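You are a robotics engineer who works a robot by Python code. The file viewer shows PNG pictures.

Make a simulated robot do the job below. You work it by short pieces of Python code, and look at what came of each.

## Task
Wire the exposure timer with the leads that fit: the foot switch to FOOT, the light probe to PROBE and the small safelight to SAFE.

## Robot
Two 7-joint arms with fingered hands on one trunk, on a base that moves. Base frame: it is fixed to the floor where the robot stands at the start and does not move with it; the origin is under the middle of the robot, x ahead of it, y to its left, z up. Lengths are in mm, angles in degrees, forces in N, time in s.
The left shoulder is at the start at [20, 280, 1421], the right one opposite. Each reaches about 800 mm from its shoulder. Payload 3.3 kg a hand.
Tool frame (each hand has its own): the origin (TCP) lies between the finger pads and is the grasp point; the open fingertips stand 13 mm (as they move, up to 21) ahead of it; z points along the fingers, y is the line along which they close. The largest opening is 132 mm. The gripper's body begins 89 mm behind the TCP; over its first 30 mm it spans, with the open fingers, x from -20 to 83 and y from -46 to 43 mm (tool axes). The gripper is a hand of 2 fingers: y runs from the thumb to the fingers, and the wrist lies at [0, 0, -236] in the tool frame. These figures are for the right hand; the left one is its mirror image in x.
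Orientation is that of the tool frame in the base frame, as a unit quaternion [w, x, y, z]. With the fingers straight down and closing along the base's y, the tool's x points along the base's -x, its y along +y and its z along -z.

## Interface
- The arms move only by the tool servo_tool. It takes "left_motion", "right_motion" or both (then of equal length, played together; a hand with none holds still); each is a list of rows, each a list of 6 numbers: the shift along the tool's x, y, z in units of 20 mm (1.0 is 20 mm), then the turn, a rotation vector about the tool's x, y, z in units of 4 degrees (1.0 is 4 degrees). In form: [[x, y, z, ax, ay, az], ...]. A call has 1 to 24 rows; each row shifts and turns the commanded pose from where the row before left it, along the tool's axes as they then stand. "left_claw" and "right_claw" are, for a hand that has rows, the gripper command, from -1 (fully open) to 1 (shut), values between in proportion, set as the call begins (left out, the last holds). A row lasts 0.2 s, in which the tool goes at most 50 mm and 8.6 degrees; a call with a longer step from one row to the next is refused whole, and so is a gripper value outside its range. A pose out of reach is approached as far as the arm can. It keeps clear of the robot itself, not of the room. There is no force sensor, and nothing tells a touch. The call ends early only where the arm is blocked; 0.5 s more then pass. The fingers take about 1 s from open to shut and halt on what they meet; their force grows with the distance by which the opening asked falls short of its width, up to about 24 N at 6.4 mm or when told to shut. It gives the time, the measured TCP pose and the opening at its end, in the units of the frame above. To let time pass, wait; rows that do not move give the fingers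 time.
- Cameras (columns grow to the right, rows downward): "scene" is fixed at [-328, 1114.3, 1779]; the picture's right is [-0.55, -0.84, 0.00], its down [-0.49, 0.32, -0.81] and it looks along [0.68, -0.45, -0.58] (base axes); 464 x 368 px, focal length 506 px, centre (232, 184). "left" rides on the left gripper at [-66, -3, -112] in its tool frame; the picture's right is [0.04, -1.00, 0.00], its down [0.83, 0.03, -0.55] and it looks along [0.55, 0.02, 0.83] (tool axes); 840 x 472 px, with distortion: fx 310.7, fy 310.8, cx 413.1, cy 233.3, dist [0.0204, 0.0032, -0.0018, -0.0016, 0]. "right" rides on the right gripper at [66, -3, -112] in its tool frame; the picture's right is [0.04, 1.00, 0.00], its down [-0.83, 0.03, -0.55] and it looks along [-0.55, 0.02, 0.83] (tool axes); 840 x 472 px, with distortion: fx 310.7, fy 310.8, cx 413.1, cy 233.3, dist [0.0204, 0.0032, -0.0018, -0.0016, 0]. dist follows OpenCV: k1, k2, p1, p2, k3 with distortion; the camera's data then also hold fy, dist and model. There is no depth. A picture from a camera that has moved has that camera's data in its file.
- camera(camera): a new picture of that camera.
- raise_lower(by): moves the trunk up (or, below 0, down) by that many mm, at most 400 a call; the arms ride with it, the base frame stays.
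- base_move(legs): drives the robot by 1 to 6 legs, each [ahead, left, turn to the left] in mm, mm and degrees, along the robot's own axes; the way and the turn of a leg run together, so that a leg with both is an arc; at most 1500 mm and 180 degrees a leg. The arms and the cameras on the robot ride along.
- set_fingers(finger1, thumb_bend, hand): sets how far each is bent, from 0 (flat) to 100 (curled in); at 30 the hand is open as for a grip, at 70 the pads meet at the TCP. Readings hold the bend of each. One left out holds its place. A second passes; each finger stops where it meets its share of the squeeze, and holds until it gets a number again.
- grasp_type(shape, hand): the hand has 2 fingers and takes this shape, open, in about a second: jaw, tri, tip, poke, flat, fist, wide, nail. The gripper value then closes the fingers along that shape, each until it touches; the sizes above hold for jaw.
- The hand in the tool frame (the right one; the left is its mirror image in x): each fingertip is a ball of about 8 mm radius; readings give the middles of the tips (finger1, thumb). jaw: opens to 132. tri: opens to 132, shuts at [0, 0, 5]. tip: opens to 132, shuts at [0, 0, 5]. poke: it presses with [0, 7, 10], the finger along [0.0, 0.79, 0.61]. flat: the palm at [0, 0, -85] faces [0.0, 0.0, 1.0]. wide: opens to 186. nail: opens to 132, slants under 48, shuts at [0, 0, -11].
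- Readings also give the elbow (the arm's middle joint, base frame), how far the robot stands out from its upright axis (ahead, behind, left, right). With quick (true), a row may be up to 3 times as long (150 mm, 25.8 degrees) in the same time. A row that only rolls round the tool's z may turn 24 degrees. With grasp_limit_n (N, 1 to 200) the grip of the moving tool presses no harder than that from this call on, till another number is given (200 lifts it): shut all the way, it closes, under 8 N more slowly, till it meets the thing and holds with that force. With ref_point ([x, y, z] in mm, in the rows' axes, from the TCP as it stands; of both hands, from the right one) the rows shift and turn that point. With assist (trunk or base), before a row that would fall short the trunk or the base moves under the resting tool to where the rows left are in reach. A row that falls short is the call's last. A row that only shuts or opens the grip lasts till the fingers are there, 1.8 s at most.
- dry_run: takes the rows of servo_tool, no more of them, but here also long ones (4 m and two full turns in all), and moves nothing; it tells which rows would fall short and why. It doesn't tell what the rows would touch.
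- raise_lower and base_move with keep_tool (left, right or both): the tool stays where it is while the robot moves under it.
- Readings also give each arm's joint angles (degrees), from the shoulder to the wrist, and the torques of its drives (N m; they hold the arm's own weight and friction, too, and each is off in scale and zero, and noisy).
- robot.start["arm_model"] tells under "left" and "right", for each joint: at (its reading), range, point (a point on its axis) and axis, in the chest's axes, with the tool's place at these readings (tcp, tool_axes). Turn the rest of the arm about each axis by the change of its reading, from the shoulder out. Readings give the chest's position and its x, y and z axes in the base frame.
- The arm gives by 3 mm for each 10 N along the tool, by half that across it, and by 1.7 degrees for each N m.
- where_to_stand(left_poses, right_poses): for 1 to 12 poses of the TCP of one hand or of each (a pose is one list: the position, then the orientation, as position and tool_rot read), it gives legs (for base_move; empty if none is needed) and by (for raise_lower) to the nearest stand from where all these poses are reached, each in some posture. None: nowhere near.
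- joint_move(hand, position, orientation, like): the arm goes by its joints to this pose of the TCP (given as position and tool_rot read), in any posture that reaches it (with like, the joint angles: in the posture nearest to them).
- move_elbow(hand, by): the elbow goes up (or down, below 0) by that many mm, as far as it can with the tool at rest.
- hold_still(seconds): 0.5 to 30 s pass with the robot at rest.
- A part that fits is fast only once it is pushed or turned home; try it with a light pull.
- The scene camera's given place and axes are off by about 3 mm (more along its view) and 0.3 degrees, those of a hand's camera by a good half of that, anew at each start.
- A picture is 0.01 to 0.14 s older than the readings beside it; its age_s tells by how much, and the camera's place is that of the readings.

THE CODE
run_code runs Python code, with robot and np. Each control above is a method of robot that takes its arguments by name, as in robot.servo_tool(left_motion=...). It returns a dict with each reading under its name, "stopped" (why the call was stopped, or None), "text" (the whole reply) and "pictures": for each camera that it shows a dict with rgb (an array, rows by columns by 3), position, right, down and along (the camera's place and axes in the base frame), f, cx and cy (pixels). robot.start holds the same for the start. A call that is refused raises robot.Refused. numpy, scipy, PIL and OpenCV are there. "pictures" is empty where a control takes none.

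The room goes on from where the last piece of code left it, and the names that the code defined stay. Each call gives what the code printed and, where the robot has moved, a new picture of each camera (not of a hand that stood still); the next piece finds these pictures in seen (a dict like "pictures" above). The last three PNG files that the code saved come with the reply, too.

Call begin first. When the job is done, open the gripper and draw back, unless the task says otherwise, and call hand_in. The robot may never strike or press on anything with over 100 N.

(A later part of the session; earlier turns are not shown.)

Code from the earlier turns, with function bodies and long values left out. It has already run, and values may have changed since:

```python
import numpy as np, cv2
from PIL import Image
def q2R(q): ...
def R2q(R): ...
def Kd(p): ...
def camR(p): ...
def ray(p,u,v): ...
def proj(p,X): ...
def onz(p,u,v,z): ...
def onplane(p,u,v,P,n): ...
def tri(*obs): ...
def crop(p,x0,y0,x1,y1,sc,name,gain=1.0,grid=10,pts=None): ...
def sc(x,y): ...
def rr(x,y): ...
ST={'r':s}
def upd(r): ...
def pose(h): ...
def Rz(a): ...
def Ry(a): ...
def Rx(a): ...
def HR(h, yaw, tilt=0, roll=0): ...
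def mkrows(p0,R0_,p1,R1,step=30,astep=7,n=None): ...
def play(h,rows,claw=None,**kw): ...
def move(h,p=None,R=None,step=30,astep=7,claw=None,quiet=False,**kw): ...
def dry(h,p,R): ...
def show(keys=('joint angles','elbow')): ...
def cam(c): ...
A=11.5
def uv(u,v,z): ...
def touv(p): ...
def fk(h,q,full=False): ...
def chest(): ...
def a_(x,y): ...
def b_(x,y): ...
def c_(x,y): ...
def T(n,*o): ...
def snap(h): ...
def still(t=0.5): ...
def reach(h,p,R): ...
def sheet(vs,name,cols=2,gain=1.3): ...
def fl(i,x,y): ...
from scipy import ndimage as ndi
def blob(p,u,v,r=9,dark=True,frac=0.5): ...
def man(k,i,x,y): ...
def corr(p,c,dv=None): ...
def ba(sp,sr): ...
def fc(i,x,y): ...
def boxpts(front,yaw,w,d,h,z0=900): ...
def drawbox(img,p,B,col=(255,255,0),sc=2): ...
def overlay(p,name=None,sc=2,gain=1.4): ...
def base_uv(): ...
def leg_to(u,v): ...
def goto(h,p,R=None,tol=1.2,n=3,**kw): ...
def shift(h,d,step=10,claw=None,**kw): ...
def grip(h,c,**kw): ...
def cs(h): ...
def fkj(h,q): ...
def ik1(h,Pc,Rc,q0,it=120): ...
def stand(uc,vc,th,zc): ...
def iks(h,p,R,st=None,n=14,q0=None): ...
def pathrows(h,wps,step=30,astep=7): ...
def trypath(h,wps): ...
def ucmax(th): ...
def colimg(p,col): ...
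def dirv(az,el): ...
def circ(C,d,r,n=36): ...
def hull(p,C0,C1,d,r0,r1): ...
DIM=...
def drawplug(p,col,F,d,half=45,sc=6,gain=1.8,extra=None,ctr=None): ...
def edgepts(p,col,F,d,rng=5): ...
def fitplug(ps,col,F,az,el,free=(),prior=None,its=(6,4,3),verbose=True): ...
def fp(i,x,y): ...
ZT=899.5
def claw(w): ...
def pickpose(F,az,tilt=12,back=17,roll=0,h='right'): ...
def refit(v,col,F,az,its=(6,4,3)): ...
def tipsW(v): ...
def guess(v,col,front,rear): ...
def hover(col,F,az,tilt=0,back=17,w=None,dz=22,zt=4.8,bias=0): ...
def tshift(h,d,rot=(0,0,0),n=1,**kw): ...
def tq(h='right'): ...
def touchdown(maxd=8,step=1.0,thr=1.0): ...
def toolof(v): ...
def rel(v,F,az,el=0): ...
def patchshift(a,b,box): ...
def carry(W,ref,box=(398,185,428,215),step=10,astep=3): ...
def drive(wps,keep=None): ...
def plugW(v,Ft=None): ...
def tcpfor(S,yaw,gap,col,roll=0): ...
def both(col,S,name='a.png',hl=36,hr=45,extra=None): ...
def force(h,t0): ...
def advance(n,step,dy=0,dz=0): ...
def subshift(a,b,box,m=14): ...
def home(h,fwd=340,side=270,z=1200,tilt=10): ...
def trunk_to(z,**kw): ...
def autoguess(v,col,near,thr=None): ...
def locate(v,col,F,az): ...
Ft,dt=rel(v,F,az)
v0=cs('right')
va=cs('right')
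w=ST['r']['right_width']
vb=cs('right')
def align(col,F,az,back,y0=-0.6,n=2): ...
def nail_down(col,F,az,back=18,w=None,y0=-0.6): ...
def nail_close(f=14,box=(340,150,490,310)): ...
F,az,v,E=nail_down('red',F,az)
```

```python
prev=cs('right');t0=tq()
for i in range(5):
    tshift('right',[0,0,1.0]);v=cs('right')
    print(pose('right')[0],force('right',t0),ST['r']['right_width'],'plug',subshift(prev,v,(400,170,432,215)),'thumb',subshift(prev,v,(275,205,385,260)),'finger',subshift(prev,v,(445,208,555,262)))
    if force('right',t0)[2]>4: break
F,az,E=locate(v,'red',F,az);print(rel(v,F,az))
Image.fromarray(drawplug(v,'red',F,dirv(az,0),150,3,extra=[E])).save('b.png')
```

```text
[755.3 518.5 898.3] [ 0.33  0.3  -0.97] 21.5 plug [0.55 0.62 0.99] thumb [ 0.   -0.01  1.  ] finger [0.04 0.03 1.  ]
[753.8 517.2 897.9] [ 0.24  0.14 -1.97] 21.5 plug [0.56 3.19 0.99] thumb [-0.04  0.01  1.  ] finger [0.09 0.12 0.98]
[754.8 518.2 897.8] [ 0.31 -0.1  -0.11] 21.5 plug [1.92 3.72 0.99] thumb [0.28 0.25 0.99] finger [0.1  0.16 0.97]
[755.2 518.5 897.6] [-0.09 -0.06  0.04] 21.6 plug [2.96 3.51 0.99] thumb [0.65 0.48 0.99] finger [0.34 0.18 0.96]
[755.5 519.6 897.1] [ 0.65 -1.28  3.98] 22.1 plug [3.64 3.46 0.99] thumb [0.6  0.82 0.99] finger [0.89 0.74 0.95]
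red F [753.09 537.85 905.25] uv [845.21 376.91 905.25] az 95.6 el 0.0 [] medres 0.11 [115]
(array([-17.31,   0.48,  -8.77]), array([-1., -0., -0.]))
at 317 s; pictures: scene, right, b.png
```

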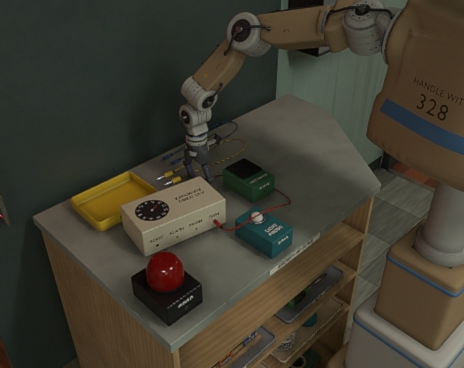

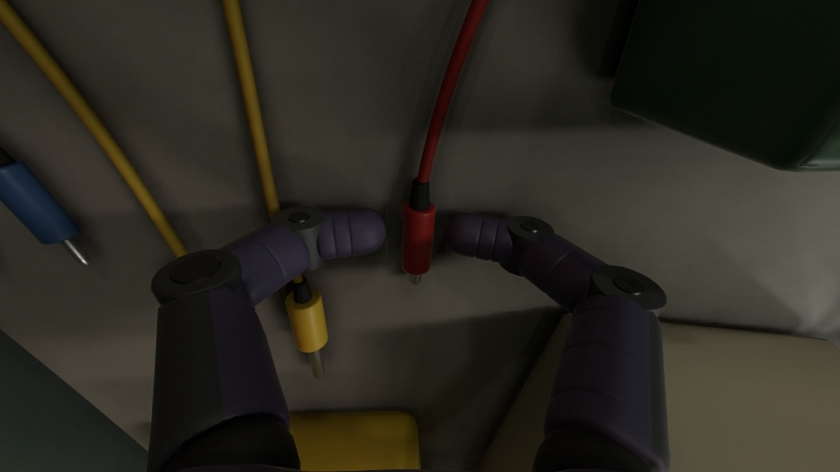

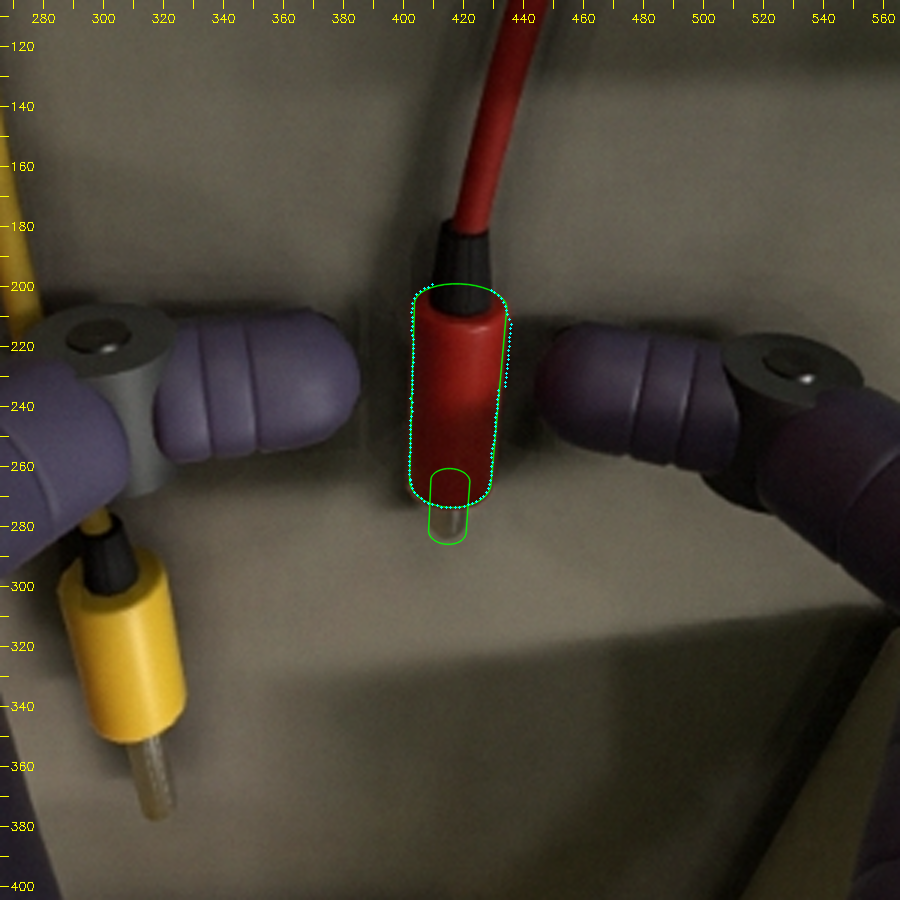

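```python
def touchdown2(maxd=9,step=1.0):
    prev=cs('right');tb,fb=(275,205,385,260),(445,208,555,262)
    for i in range(int(maxd/step)):
        tshift('right',[0,0,step]);v=cs('right');a=subshift(prev,v,tb);b=subshift(prev,v,fb)
        print('  z %.1f'%pose('right')[0][2],a[:2],b[:2],ST['r']['right_width'])
        if (min(a[1],b[1])>0.35) or max(a[1],b[1])>1.3: return True
    return False
ref=nail_close()
W=[(uv(840,355,950),HR('right',A+84,0)),(uv(830,345,1005),HR('right',A+84,0))]
vs=carry(W,ref)
crop(cam('scene'),100,90,330,290,4,'b.png',1.6,0);
```

```text
width 13.5 [[-0.1, 13.2, -12.2], [0.4, -13.3, -12.3]] [72.0, 57.0]
width 7.4 [[0.4, 10.1, -11.6], [-0.4, -11.7, -11.6]] [74.0, 58.0]
every row is in reach
[840.78 355.11 950.1 ] shift 1 -1 0.96 w 7.1 [69.3, 84.1, -114.8, 71.2, -45.5, 11.2, -3.3]
[ 830.15  345.02 1004.6 ] shift 0 -3 0.91 w 6.8 [76.4, 93.5, -106.7, 82.3, -59.8, 4.7, -5.1]
at 322 s; pictures: scene, right, a.png, b.png
```

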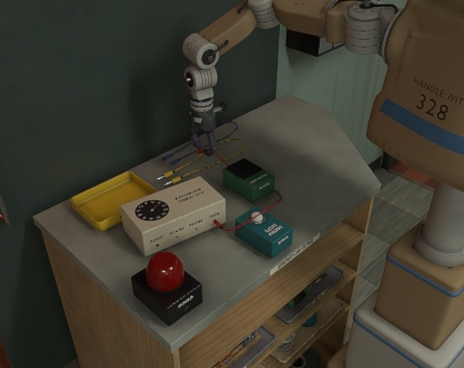

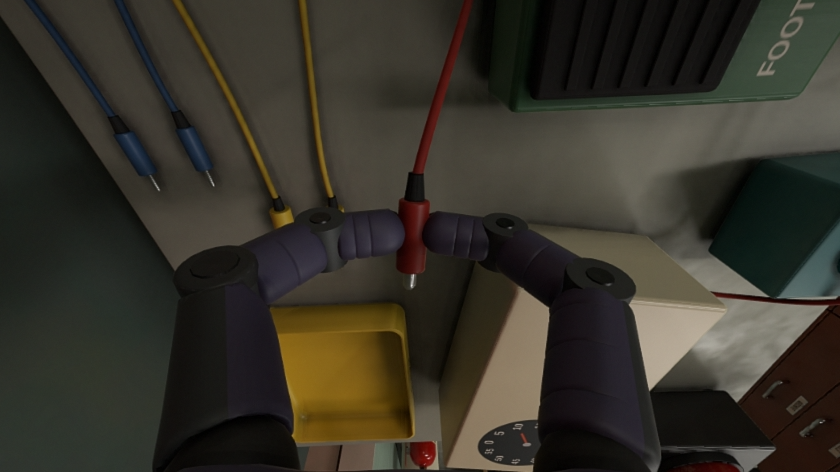

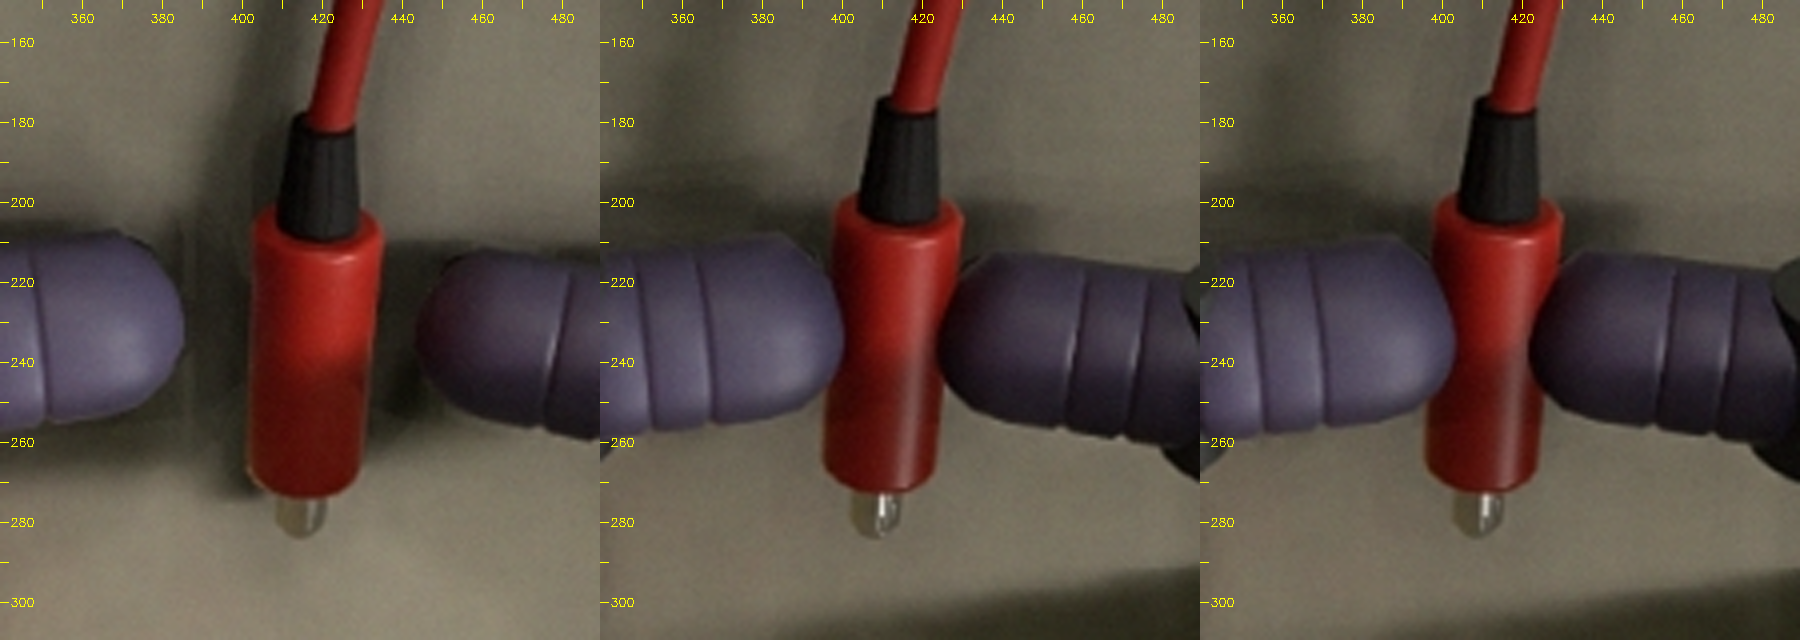

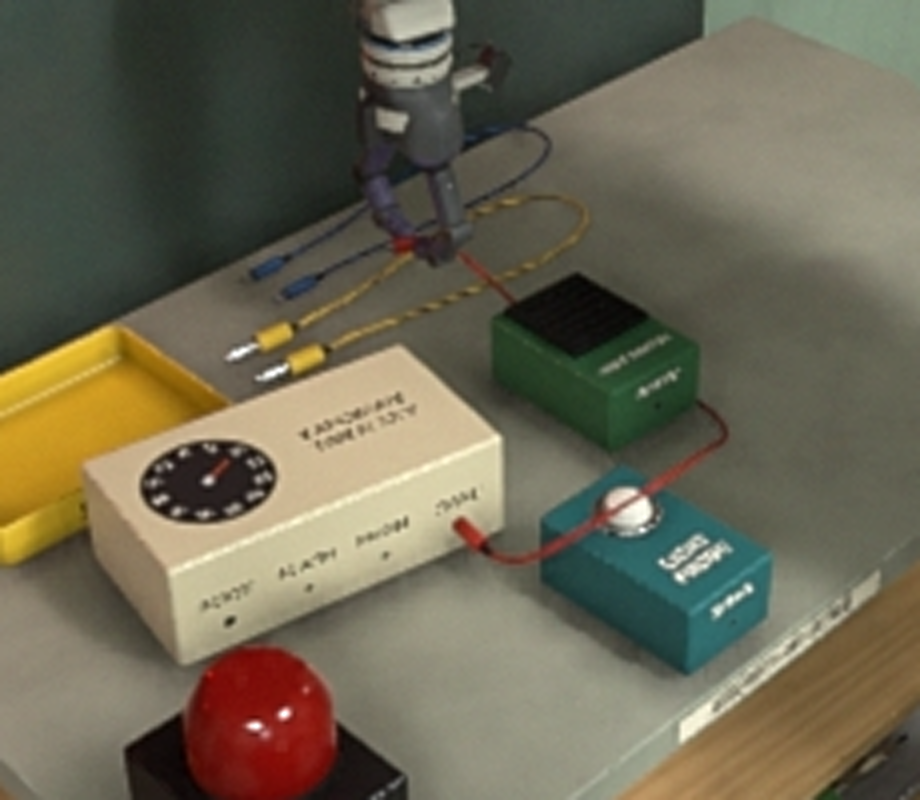

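```python
ref=vs[-1]
W=[(uv(800,290,1020),HR('right',A+84,0)),(uv(740,250,1030),HR('right',A+84,0)),(uv(680,270,1040),HR('right',A+80,0))]
vs=carry(W,ref)
if not vs:
    W=[(uv(800,310,1020),HR('right',A+84,0)),(uv(740,310,1020),HR('right',A+84,0))];vs=carry(W,ref)
crop(cam('scene'),100,90,330,290,4,'b.png',1.6,0);
```

```text
every row is in reach
[ 799.12  289.29 1020.2 ] shift 0 1 0.96 w 6.7 [77.1, 106.6, -104.8, 100.0, -62.4, -1.0, -2.9]
[ 741.25  250.14 1029.2 ] shift -4 -3 0.56 w 4.9 [78.4, 115.4, -109.3, 118.4, -61.0, -9.3, 4.2]
at 326 s; pictures: scene, right, b.png
```

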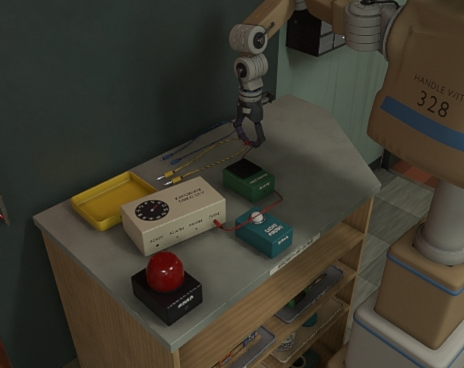

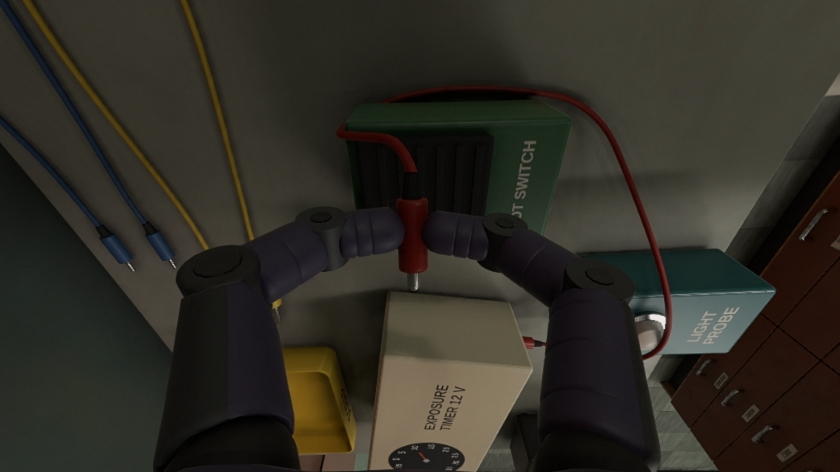

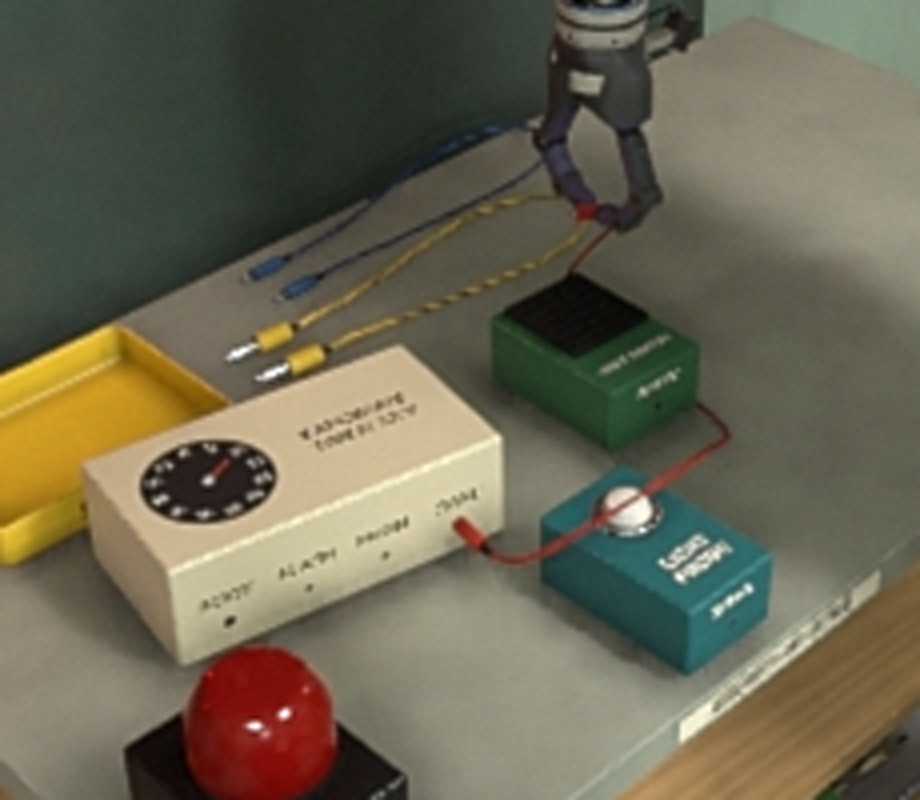

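```python
ref=vs[-1]
upd(robot.base_move(legs=[[-100,0,0]]));print(base_uv(),touv(pose('right')[0]),ST['r']['right_width'])
v=cs('right');print(patchshift(ref,v,(398,185,428,215)))
crop(cam('scene'),100,70,350,290,4,'b.png',1.6,0);
```

```text
[178.86  72.09  88.6 ] [ 738.31  150.93 1031.  ] 0.0
(np.int64(12), np.int64(-12), 0.24)
at 328 s; pictures: scene, right, left, b.png
```

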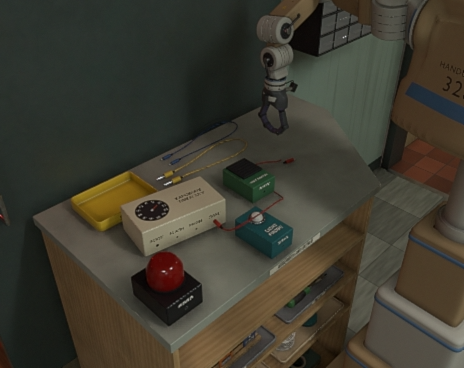

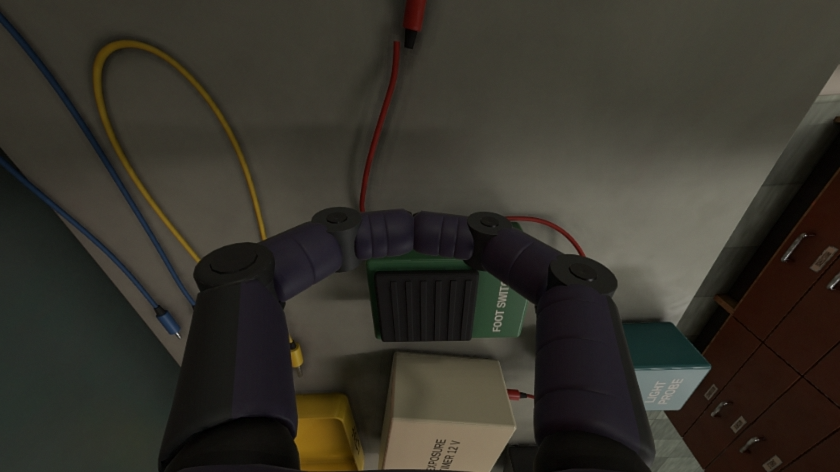

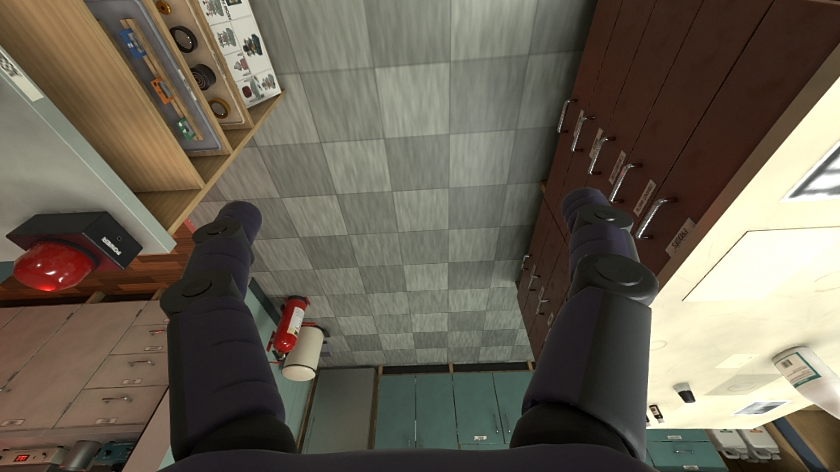

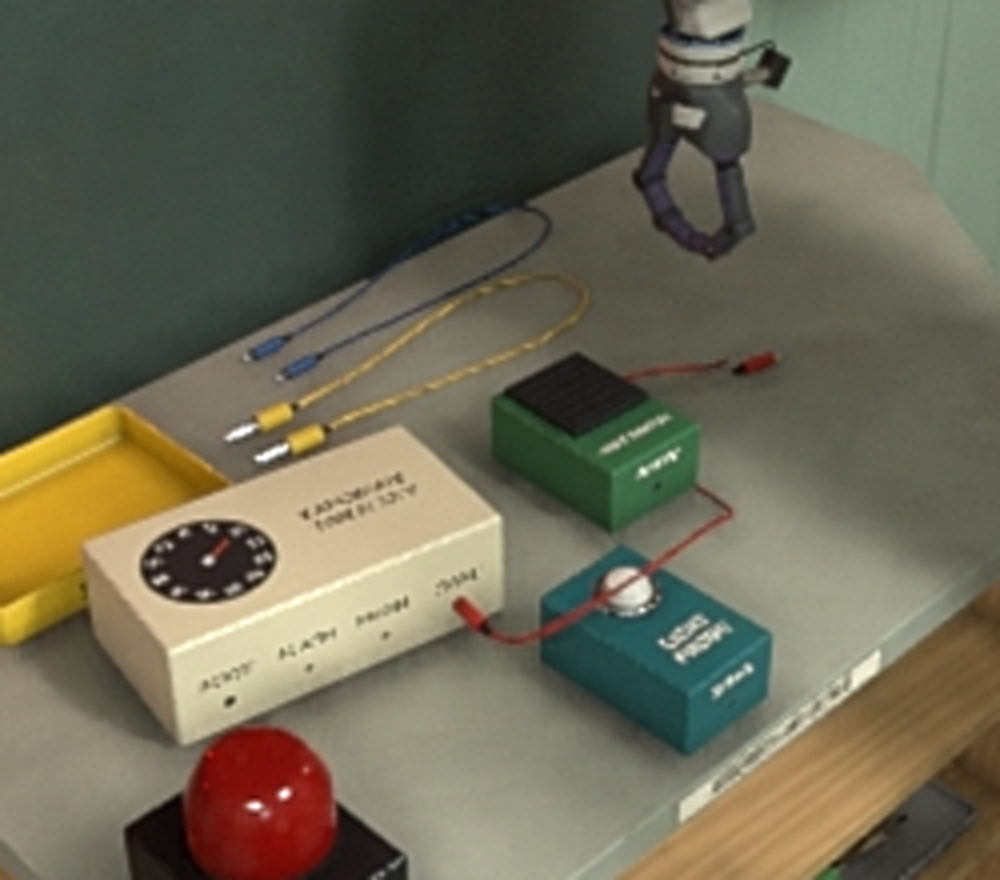

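```python
v1=cs('right');still(2);v2=cs('right')
Image.fromarray(np.hstack([crop(x_,350,0,460,110,6,None,2) for x_ in(v1,v2)])).save('a.png')
print(touv(onz(v2,396,41,902)),touv(onz(v2,409,47,905)),touv(onz(v2,362,210,902)))
grip('right',-1)
p=uv(745,110,1000);R=HR('right',A+90,5)
if reach('right',p,R): move('right',p,R)
v3=cs('right');crop(v3,200,0,700,400,3,'b.png',2,20);
```

```text
[747.18  93.34 902.  ] [738.94  96.99 905.  ] [788.6  215.82 902.  ]
width 131.6 [[0.3, 74.0, 5.5], [0.3, -74.0, 5.4]] [30.0, 30.0]
right at [708.1 256.3 997.7] err [-0.01 -0.02 -2.3 ] rot err [-0.09 -0.19  0.03] w 131.6
at 334 s; pictures: scene, right, a.png, b.png
```

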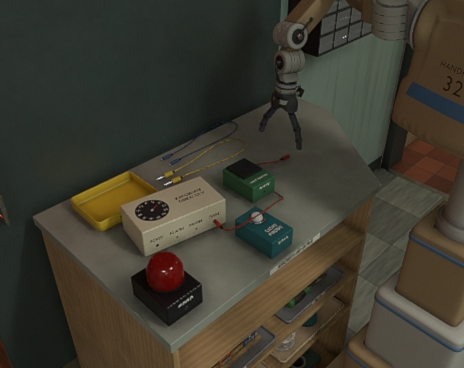

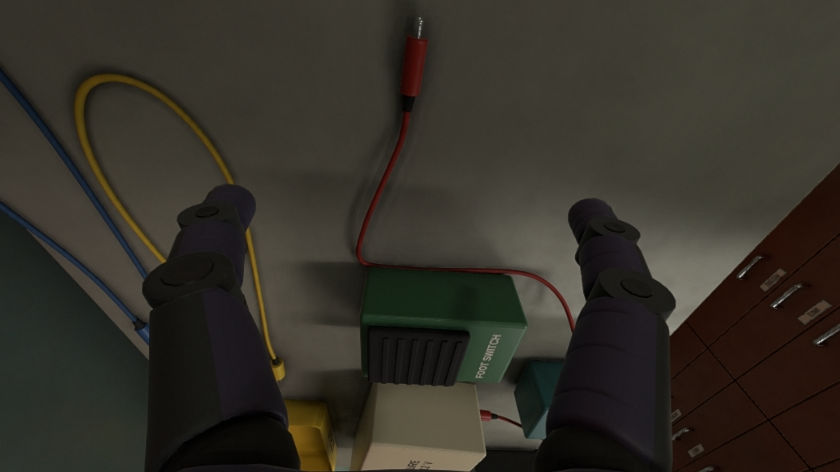

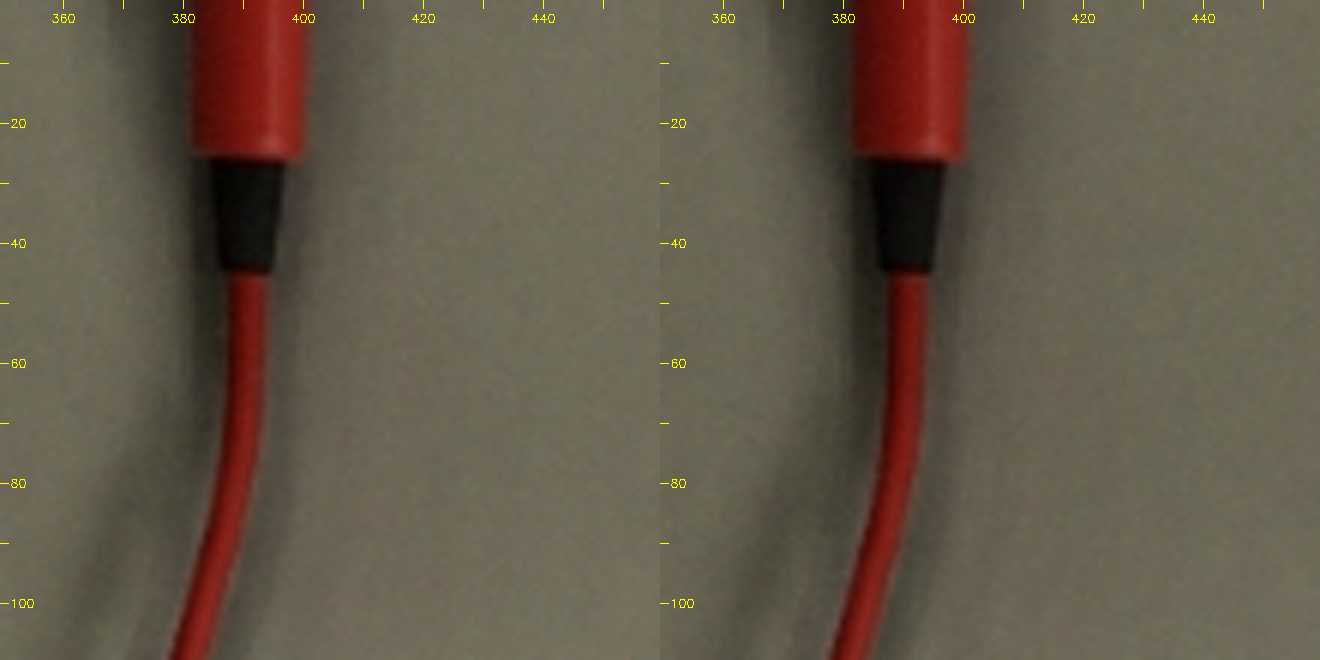

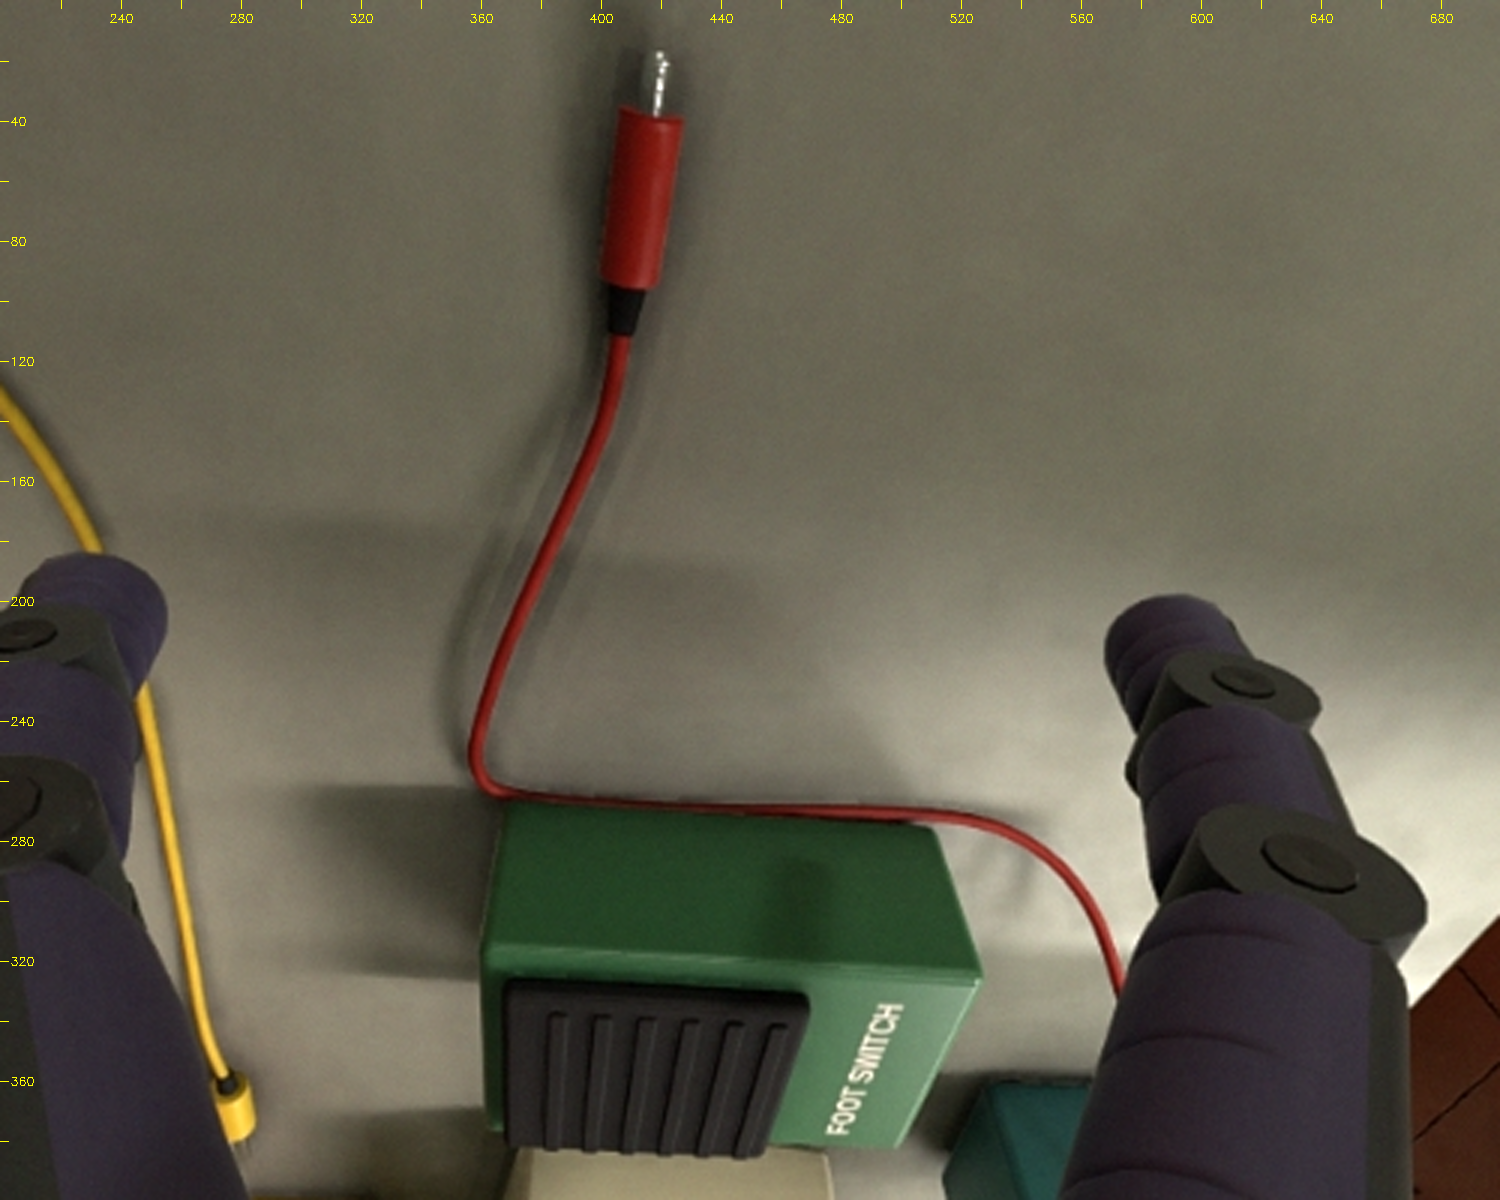

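```python
upd(robot.base_move(legs=[[-150,0,0]]));print(base_uv())
W=[(uv(760,90,990),HR('right',A+90,30)),(uv(770,185,940),HR('right',A+90,42))]
if trypath('right',W): play('right',pathrows('right',W))
v4=cs('right');c=proj(v4,uv(770,234,902))[0];print(c)
Image.fromarray(crop(v4,c[0]-100,c[1]-60,c[0]+200,c[1]+70,6,None,2.5,0)[::-1,::-1]).save('a.png')
```

```text
[170.38 -78.95  88.6 ]
every row is in reach
[415.37 182.83]
at 339 s; pictures: scene, right, left, a.png
```

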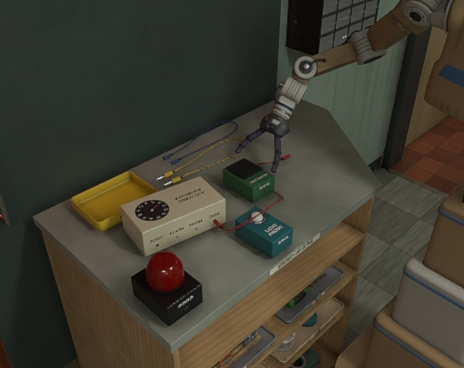

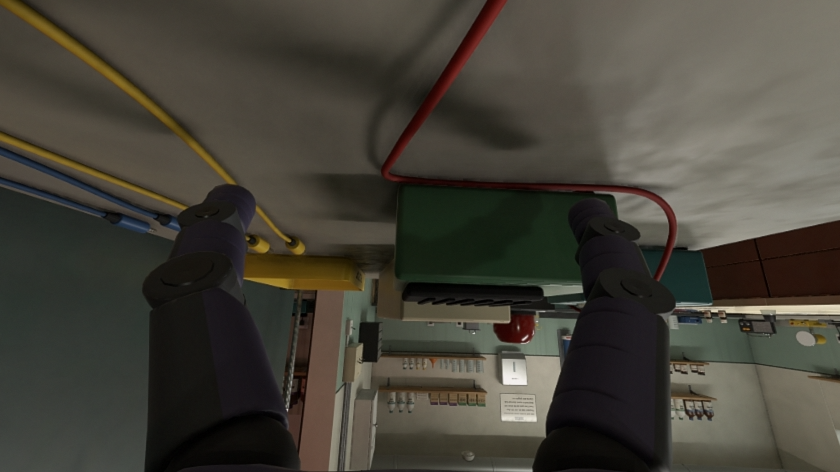

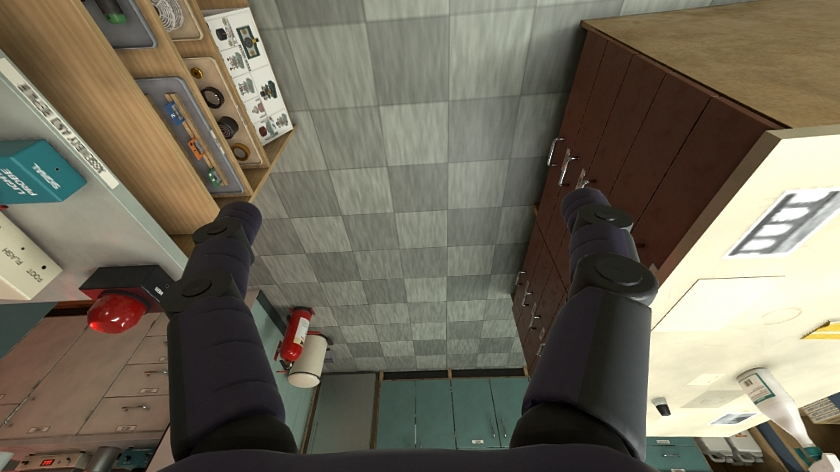

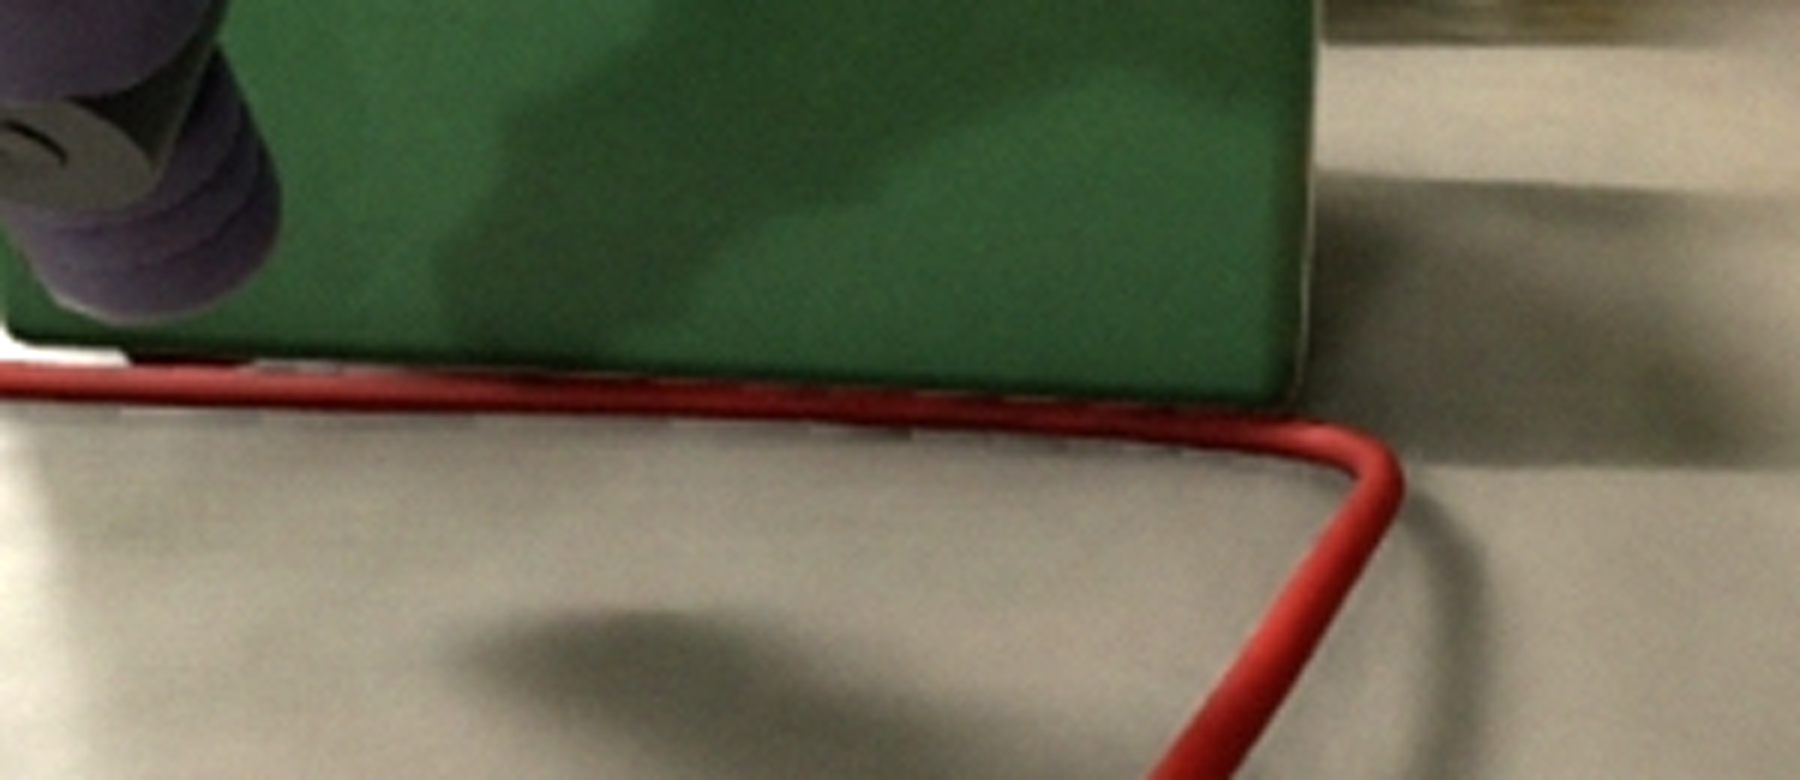

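```python
F,az=guess(v3,'red',(417,38),(409,94));F,az,E=refit(v3,'red',F,az)
overlay(v3,'a.png',sc=1,gain=1.8)
move('right',uv(700,130,1080),HR('right',A+60,0))
upd(robot.base_move(legs=[[0,85,0]]))
drive([(90,330,45)]);show()
for st in [None]:
    for q,mg,el,e in iks('right',F+[0,0,0],HR('right',az,0),st,n=6): print('   ',q.round(),'margin',round(mg),'elbow',el.round())
```

```text
red F [720.75 205.94 905.24] uv [747.33  58.11 905.24] az -85.0 el 0.0 [] medres 0.05 [104]
right at [ 658.4  267.8 1079.9] err [-1.63  0.85 -0.1 ] rot err [-0.17 -0.55  0.11] w 131.6
base [ 95.8  340.95  44.8 ] tool [ 620.22  130.26 1079.9 ] [131.2, 94.2, -138.2, 115.2, -84.9, -5.9, 50.6] 131.6 t 347.8
left [-14.9, 783.3, 1253.7] 132.1 [[125.5, 44.9, -101.6, 130.2, -83.0, 17.5, 84.5], [-246.1, 780.4, 1553.7]]
right [581.8, 251.3, 1079.9] 131.6 [[131.2, 94.2, -138.2, 115.2, -84.9, -5.9, 50.6], [518.6, 58.9, 1407.5]]
[25.9, 353.2, 56.3] [28.3, 352.6, 1426.1] [0.0026, 0.0015, 1.0] [-708.0, 53.0] [351.0, 293.0, 529.0, 635.0] 347.8
    [ 48.  58. -84.  27. -56.  16. 114.] margin 28 elbow [ 568.   81. 1308.]
    [ 18.  40.  43.  36. -48. -71.  43.] margin 36 elbow [ 512.   67. 1233.]
at 348 s; pictures: scene, right, left, a.png
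```

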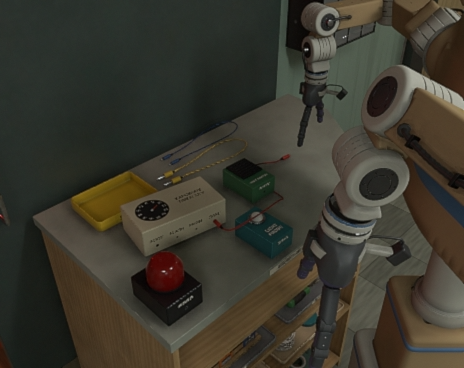

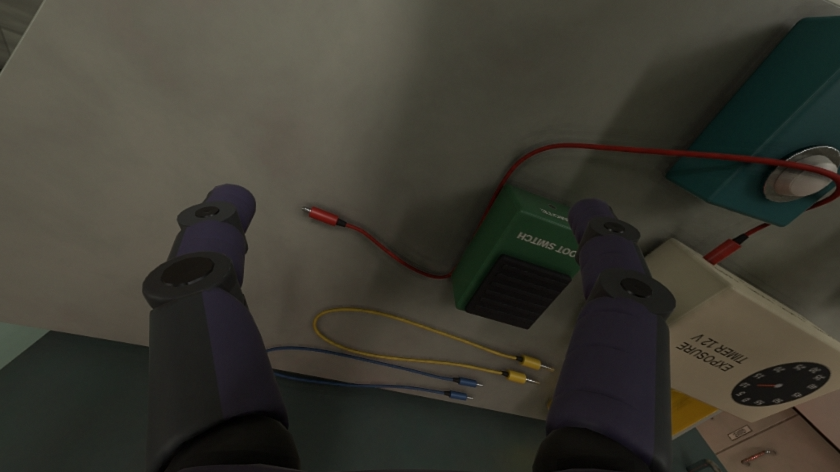

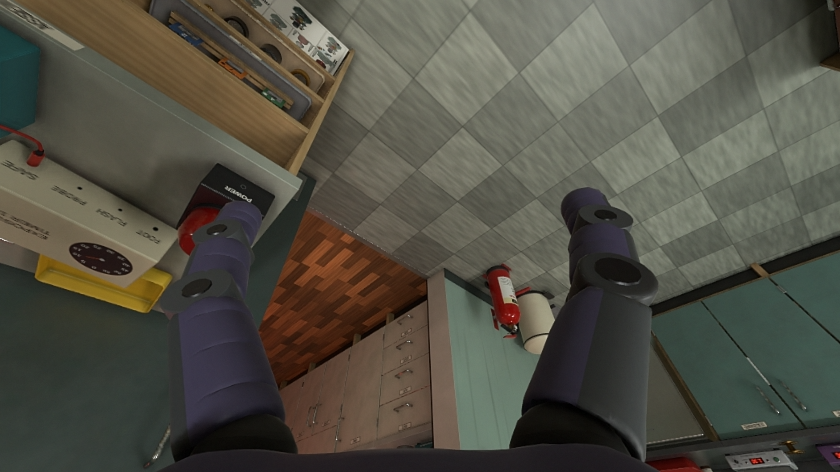

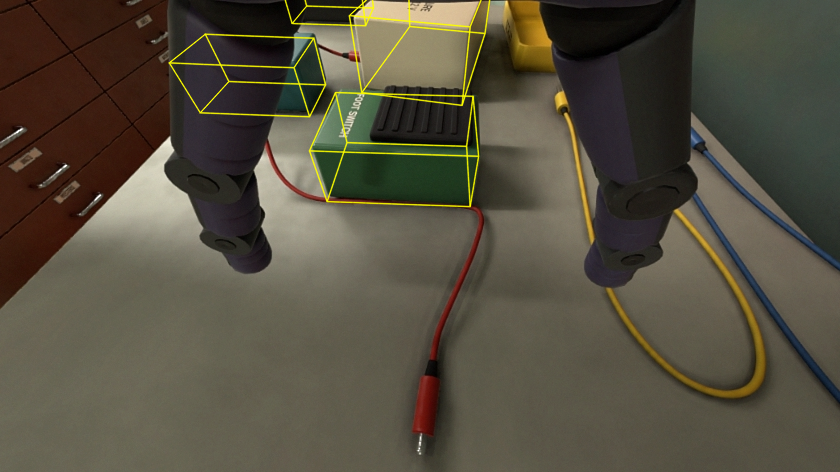

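```python
trunk_to(1375)
W=[(uv(690,100,1000),HR('right',0,0)),(uv(745,76,960),HR('right',az,0))]
if trypath('right',W):
    play('right',pathrows('right',W));print(ST['r']['right_joint angles'])
    v=cs('right');F,az,E=locate(v,'red',F,az)
    def nail_down(col,F,az,back=18,w=None,y0=-0.6):
        grip('right',claw(2*DIM[col]['rb']+11 if w is None else w))
        R=HR('right',az,0);Pt=np.array(F,float)-back*dirv(az,0);Pt[2]=ZT+2*DIM[col]['rb']+1
        goto('right',Pt,R,step=15)
        F,az,v,E=align(col,F,az,back,y0,n=1)
        tshift('right',[0,0,pose('right')[0][2]-901],n=3)
        F,az,v,E=align(col,F,az,back,y0,n=1)
        touchdown2()
        v=cs('right');F,az,E=locate(v,col,F,az);print('FT',rel(v,F,az))
        Image.fromarray(drawplug(v,col,F,dirv(az,0),150,3,extra=[E])).save('b.png')
        return F,az,v,E
    F,az,v,E=nail_down('red',F,az)
```

```text
every row is in reach
[67.2, 76.8, -90.3, 61.2, -67.7, 6.2, 127.2]
red F [718.21 204.63 905.24] uv [744.59  57.34 905.24] az -85.4 el -0.0 [] medres 0.01 [86]
width 21.8 [[-0.5, 16.1, -11.3], [0.1, -19.6, -12.2]] [71.0, 52.0]
right at [717.5 221.9 911.7] uv [747.34  74.4  911.7 ] err [ 0.73 -0.67 -0.3 ] rot [-0.24 -0.09 -0.15] w 22.5
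red F [717.94 204.96 905.24] uv [744.39  57.71 905.24] az -85.2 el 0.0 [] medres 0.07 [105]
   grasp point in tool [ 0.65 -2.35  6.59] yaw 0.3
red F [719.4  204.82 905.25] uv [745.8   57.28 905.25] az -85.3 el 0.0 [] medres 0.06 [107]
   grasp point in tool [-0.14 -0.76  7.03] yaw -0.0
red F [718.98 206.04 905.21] uv [745.62  58.56 905.21] az -85.3 el 0.0 [] medres 0.10 [111]
   grasp point in tool [-0.49  0.8  -3.79] yaw -0.0
red F [718.46 205.18 905.24] uv [744.95  57.82 905.24] az -85.3 el 0.0 [] medres 0.06 [110]
   grasp point in tool [-1.06 -1.61 -3.14] yaw -0.1
  z 900.3 [ 0.05 -0.01] [ 0.02 -0.05] 22.5
  z 900.2 [ 0.1  -0.04] [ 0.09 -0.1 ] 22.5
  z 897.0 [ 0.05 -0.07] [ 0.28 -0.09] 22.5
  z 896.6 [ 0.11 -0.08] [ 0.25 -0.15] 22.5
  z 896.2 [0.31 0.13] [ 0.39 -0.2 ] 22.5
  z 896.1 [0.32 0.13] [ 0.4  -0.19] 22.6
  z 895.6 [0.36 0.37] [0.61 0.21] 23.1
  z 895.2 [0.23 0.74] [1.3  0.39] 23.6
red F [718.39 204.38 905.26] uv [744.71  57.05 905.26] az -85.7 el 0.0 [] medres 0.06 [112]
FT (array([-19.24,  -1.64,  -8.57]), array([-1.  , -0.01,  0.  ]))
at 363 s; pictures: scene, right, left, b.png
```

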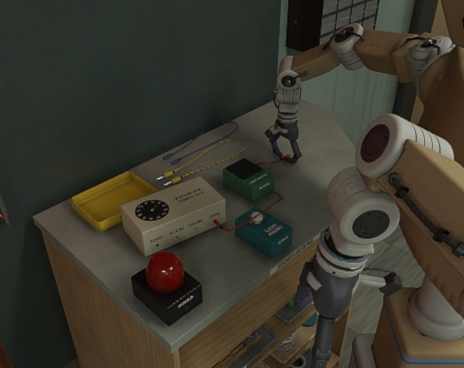

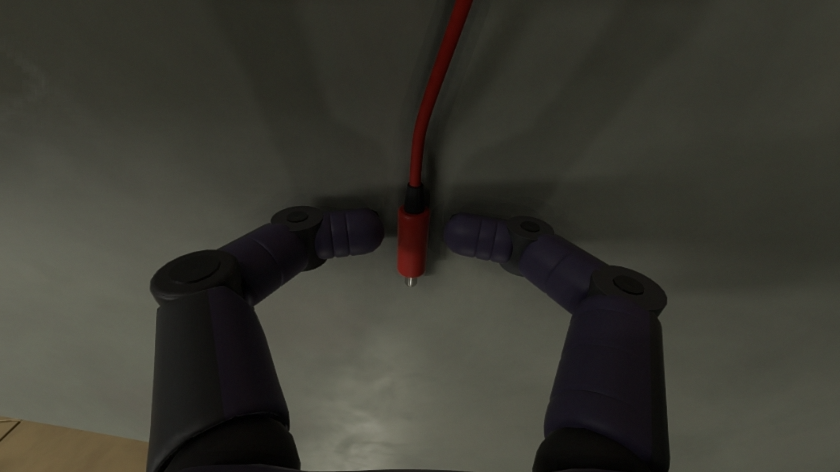

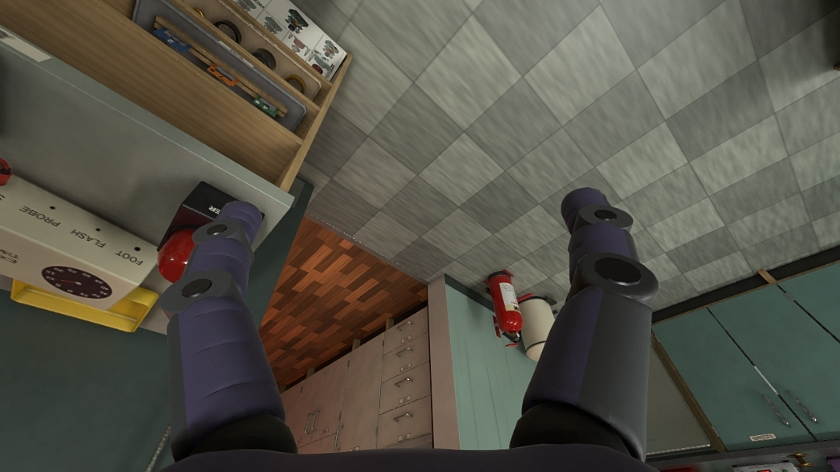

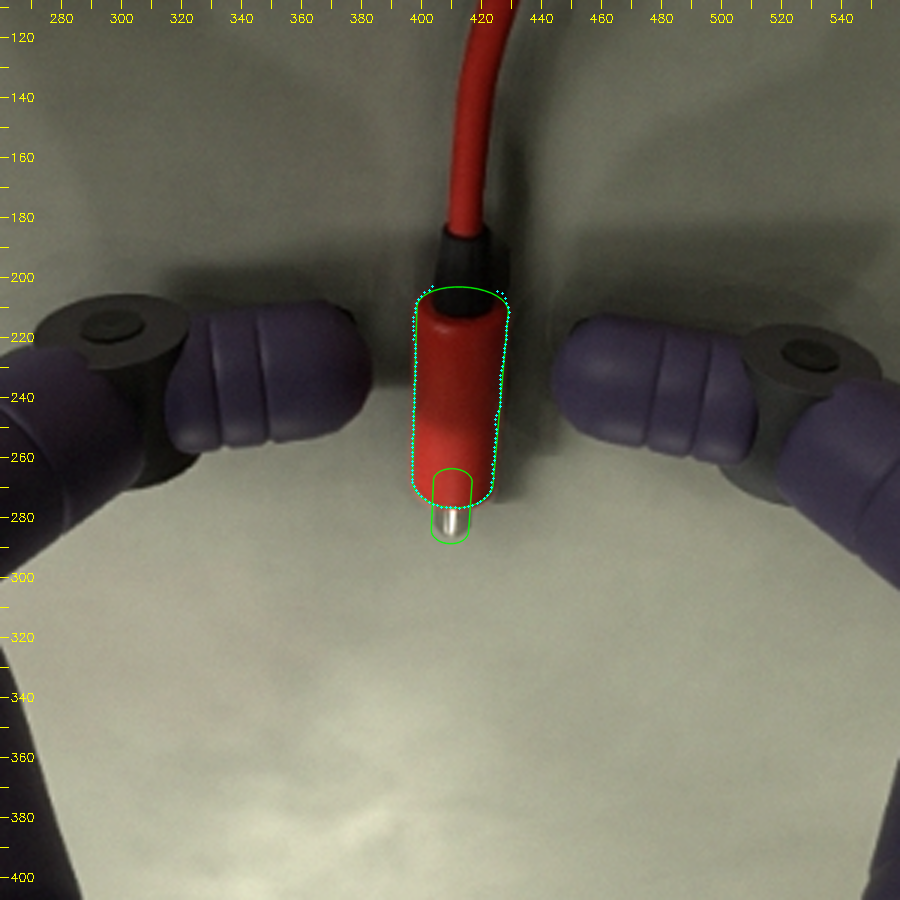

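```python
tshift('right',[0,0,-1.2])
grip('right',1,grasp_limit_n=6)
tshift('right',[0,0,-7],n=2)
grip('right',1,grasp_limit_n=200)
ref=cs('right');tshift('right',[-2,0,0]);T0=tq();ims=[crop(cam('scene'),215,135,315,225,5,None,1.7,0)]
for i in range(4):
    tshift('right',[-9,0,0],n=3);v=cs('right');f=force('right',T0);ps=patchshift(ref,v,(398,185,428,215))
    print(touv(pose('right')[0]),f,ps,ST['r']['right_width'])
    if i%2: ims.append(crop(cam('scene'),215,135,315,225,5,None,1.7,0))
    if np.linalg.norm(f[:2])>6 or max(abs(ps[0]),abs(ps[1]))>3: break
Image.fromarray(np.hstack(ims)).save('a.png')
```

```text
width 12.6 [[0.0, 13.2, -11.7], [0.5, -14.3, -12.5]] [72.0, 57.0]
width 5.7 [[-0.1, 9.5, -11.8], [0.0, -10.8, -12.4]] [74.0, 89.0]
[745.44  64.07 902.3 ] [-0.15  0.22  0.5 ] (np.int64(0), np.int64(0), 0.99) 5.0
[744.68  55.35 902.7 ] [-0.18  0.35  0.22] (np.int64(1), np.int64(0), 0.98) 5.0
[743.48  45.9  901.2 ] [-0.22  0.36  0.89] (np.int64(1), np.int64(0), 0.96) 5.0
[744.06  38.74 902.2 ] [-0.02  0.28  1.45] (np.int64(1), np.int64(0), 0.96) 5.0
at 370 s; pictures: scene, right, a.png
```

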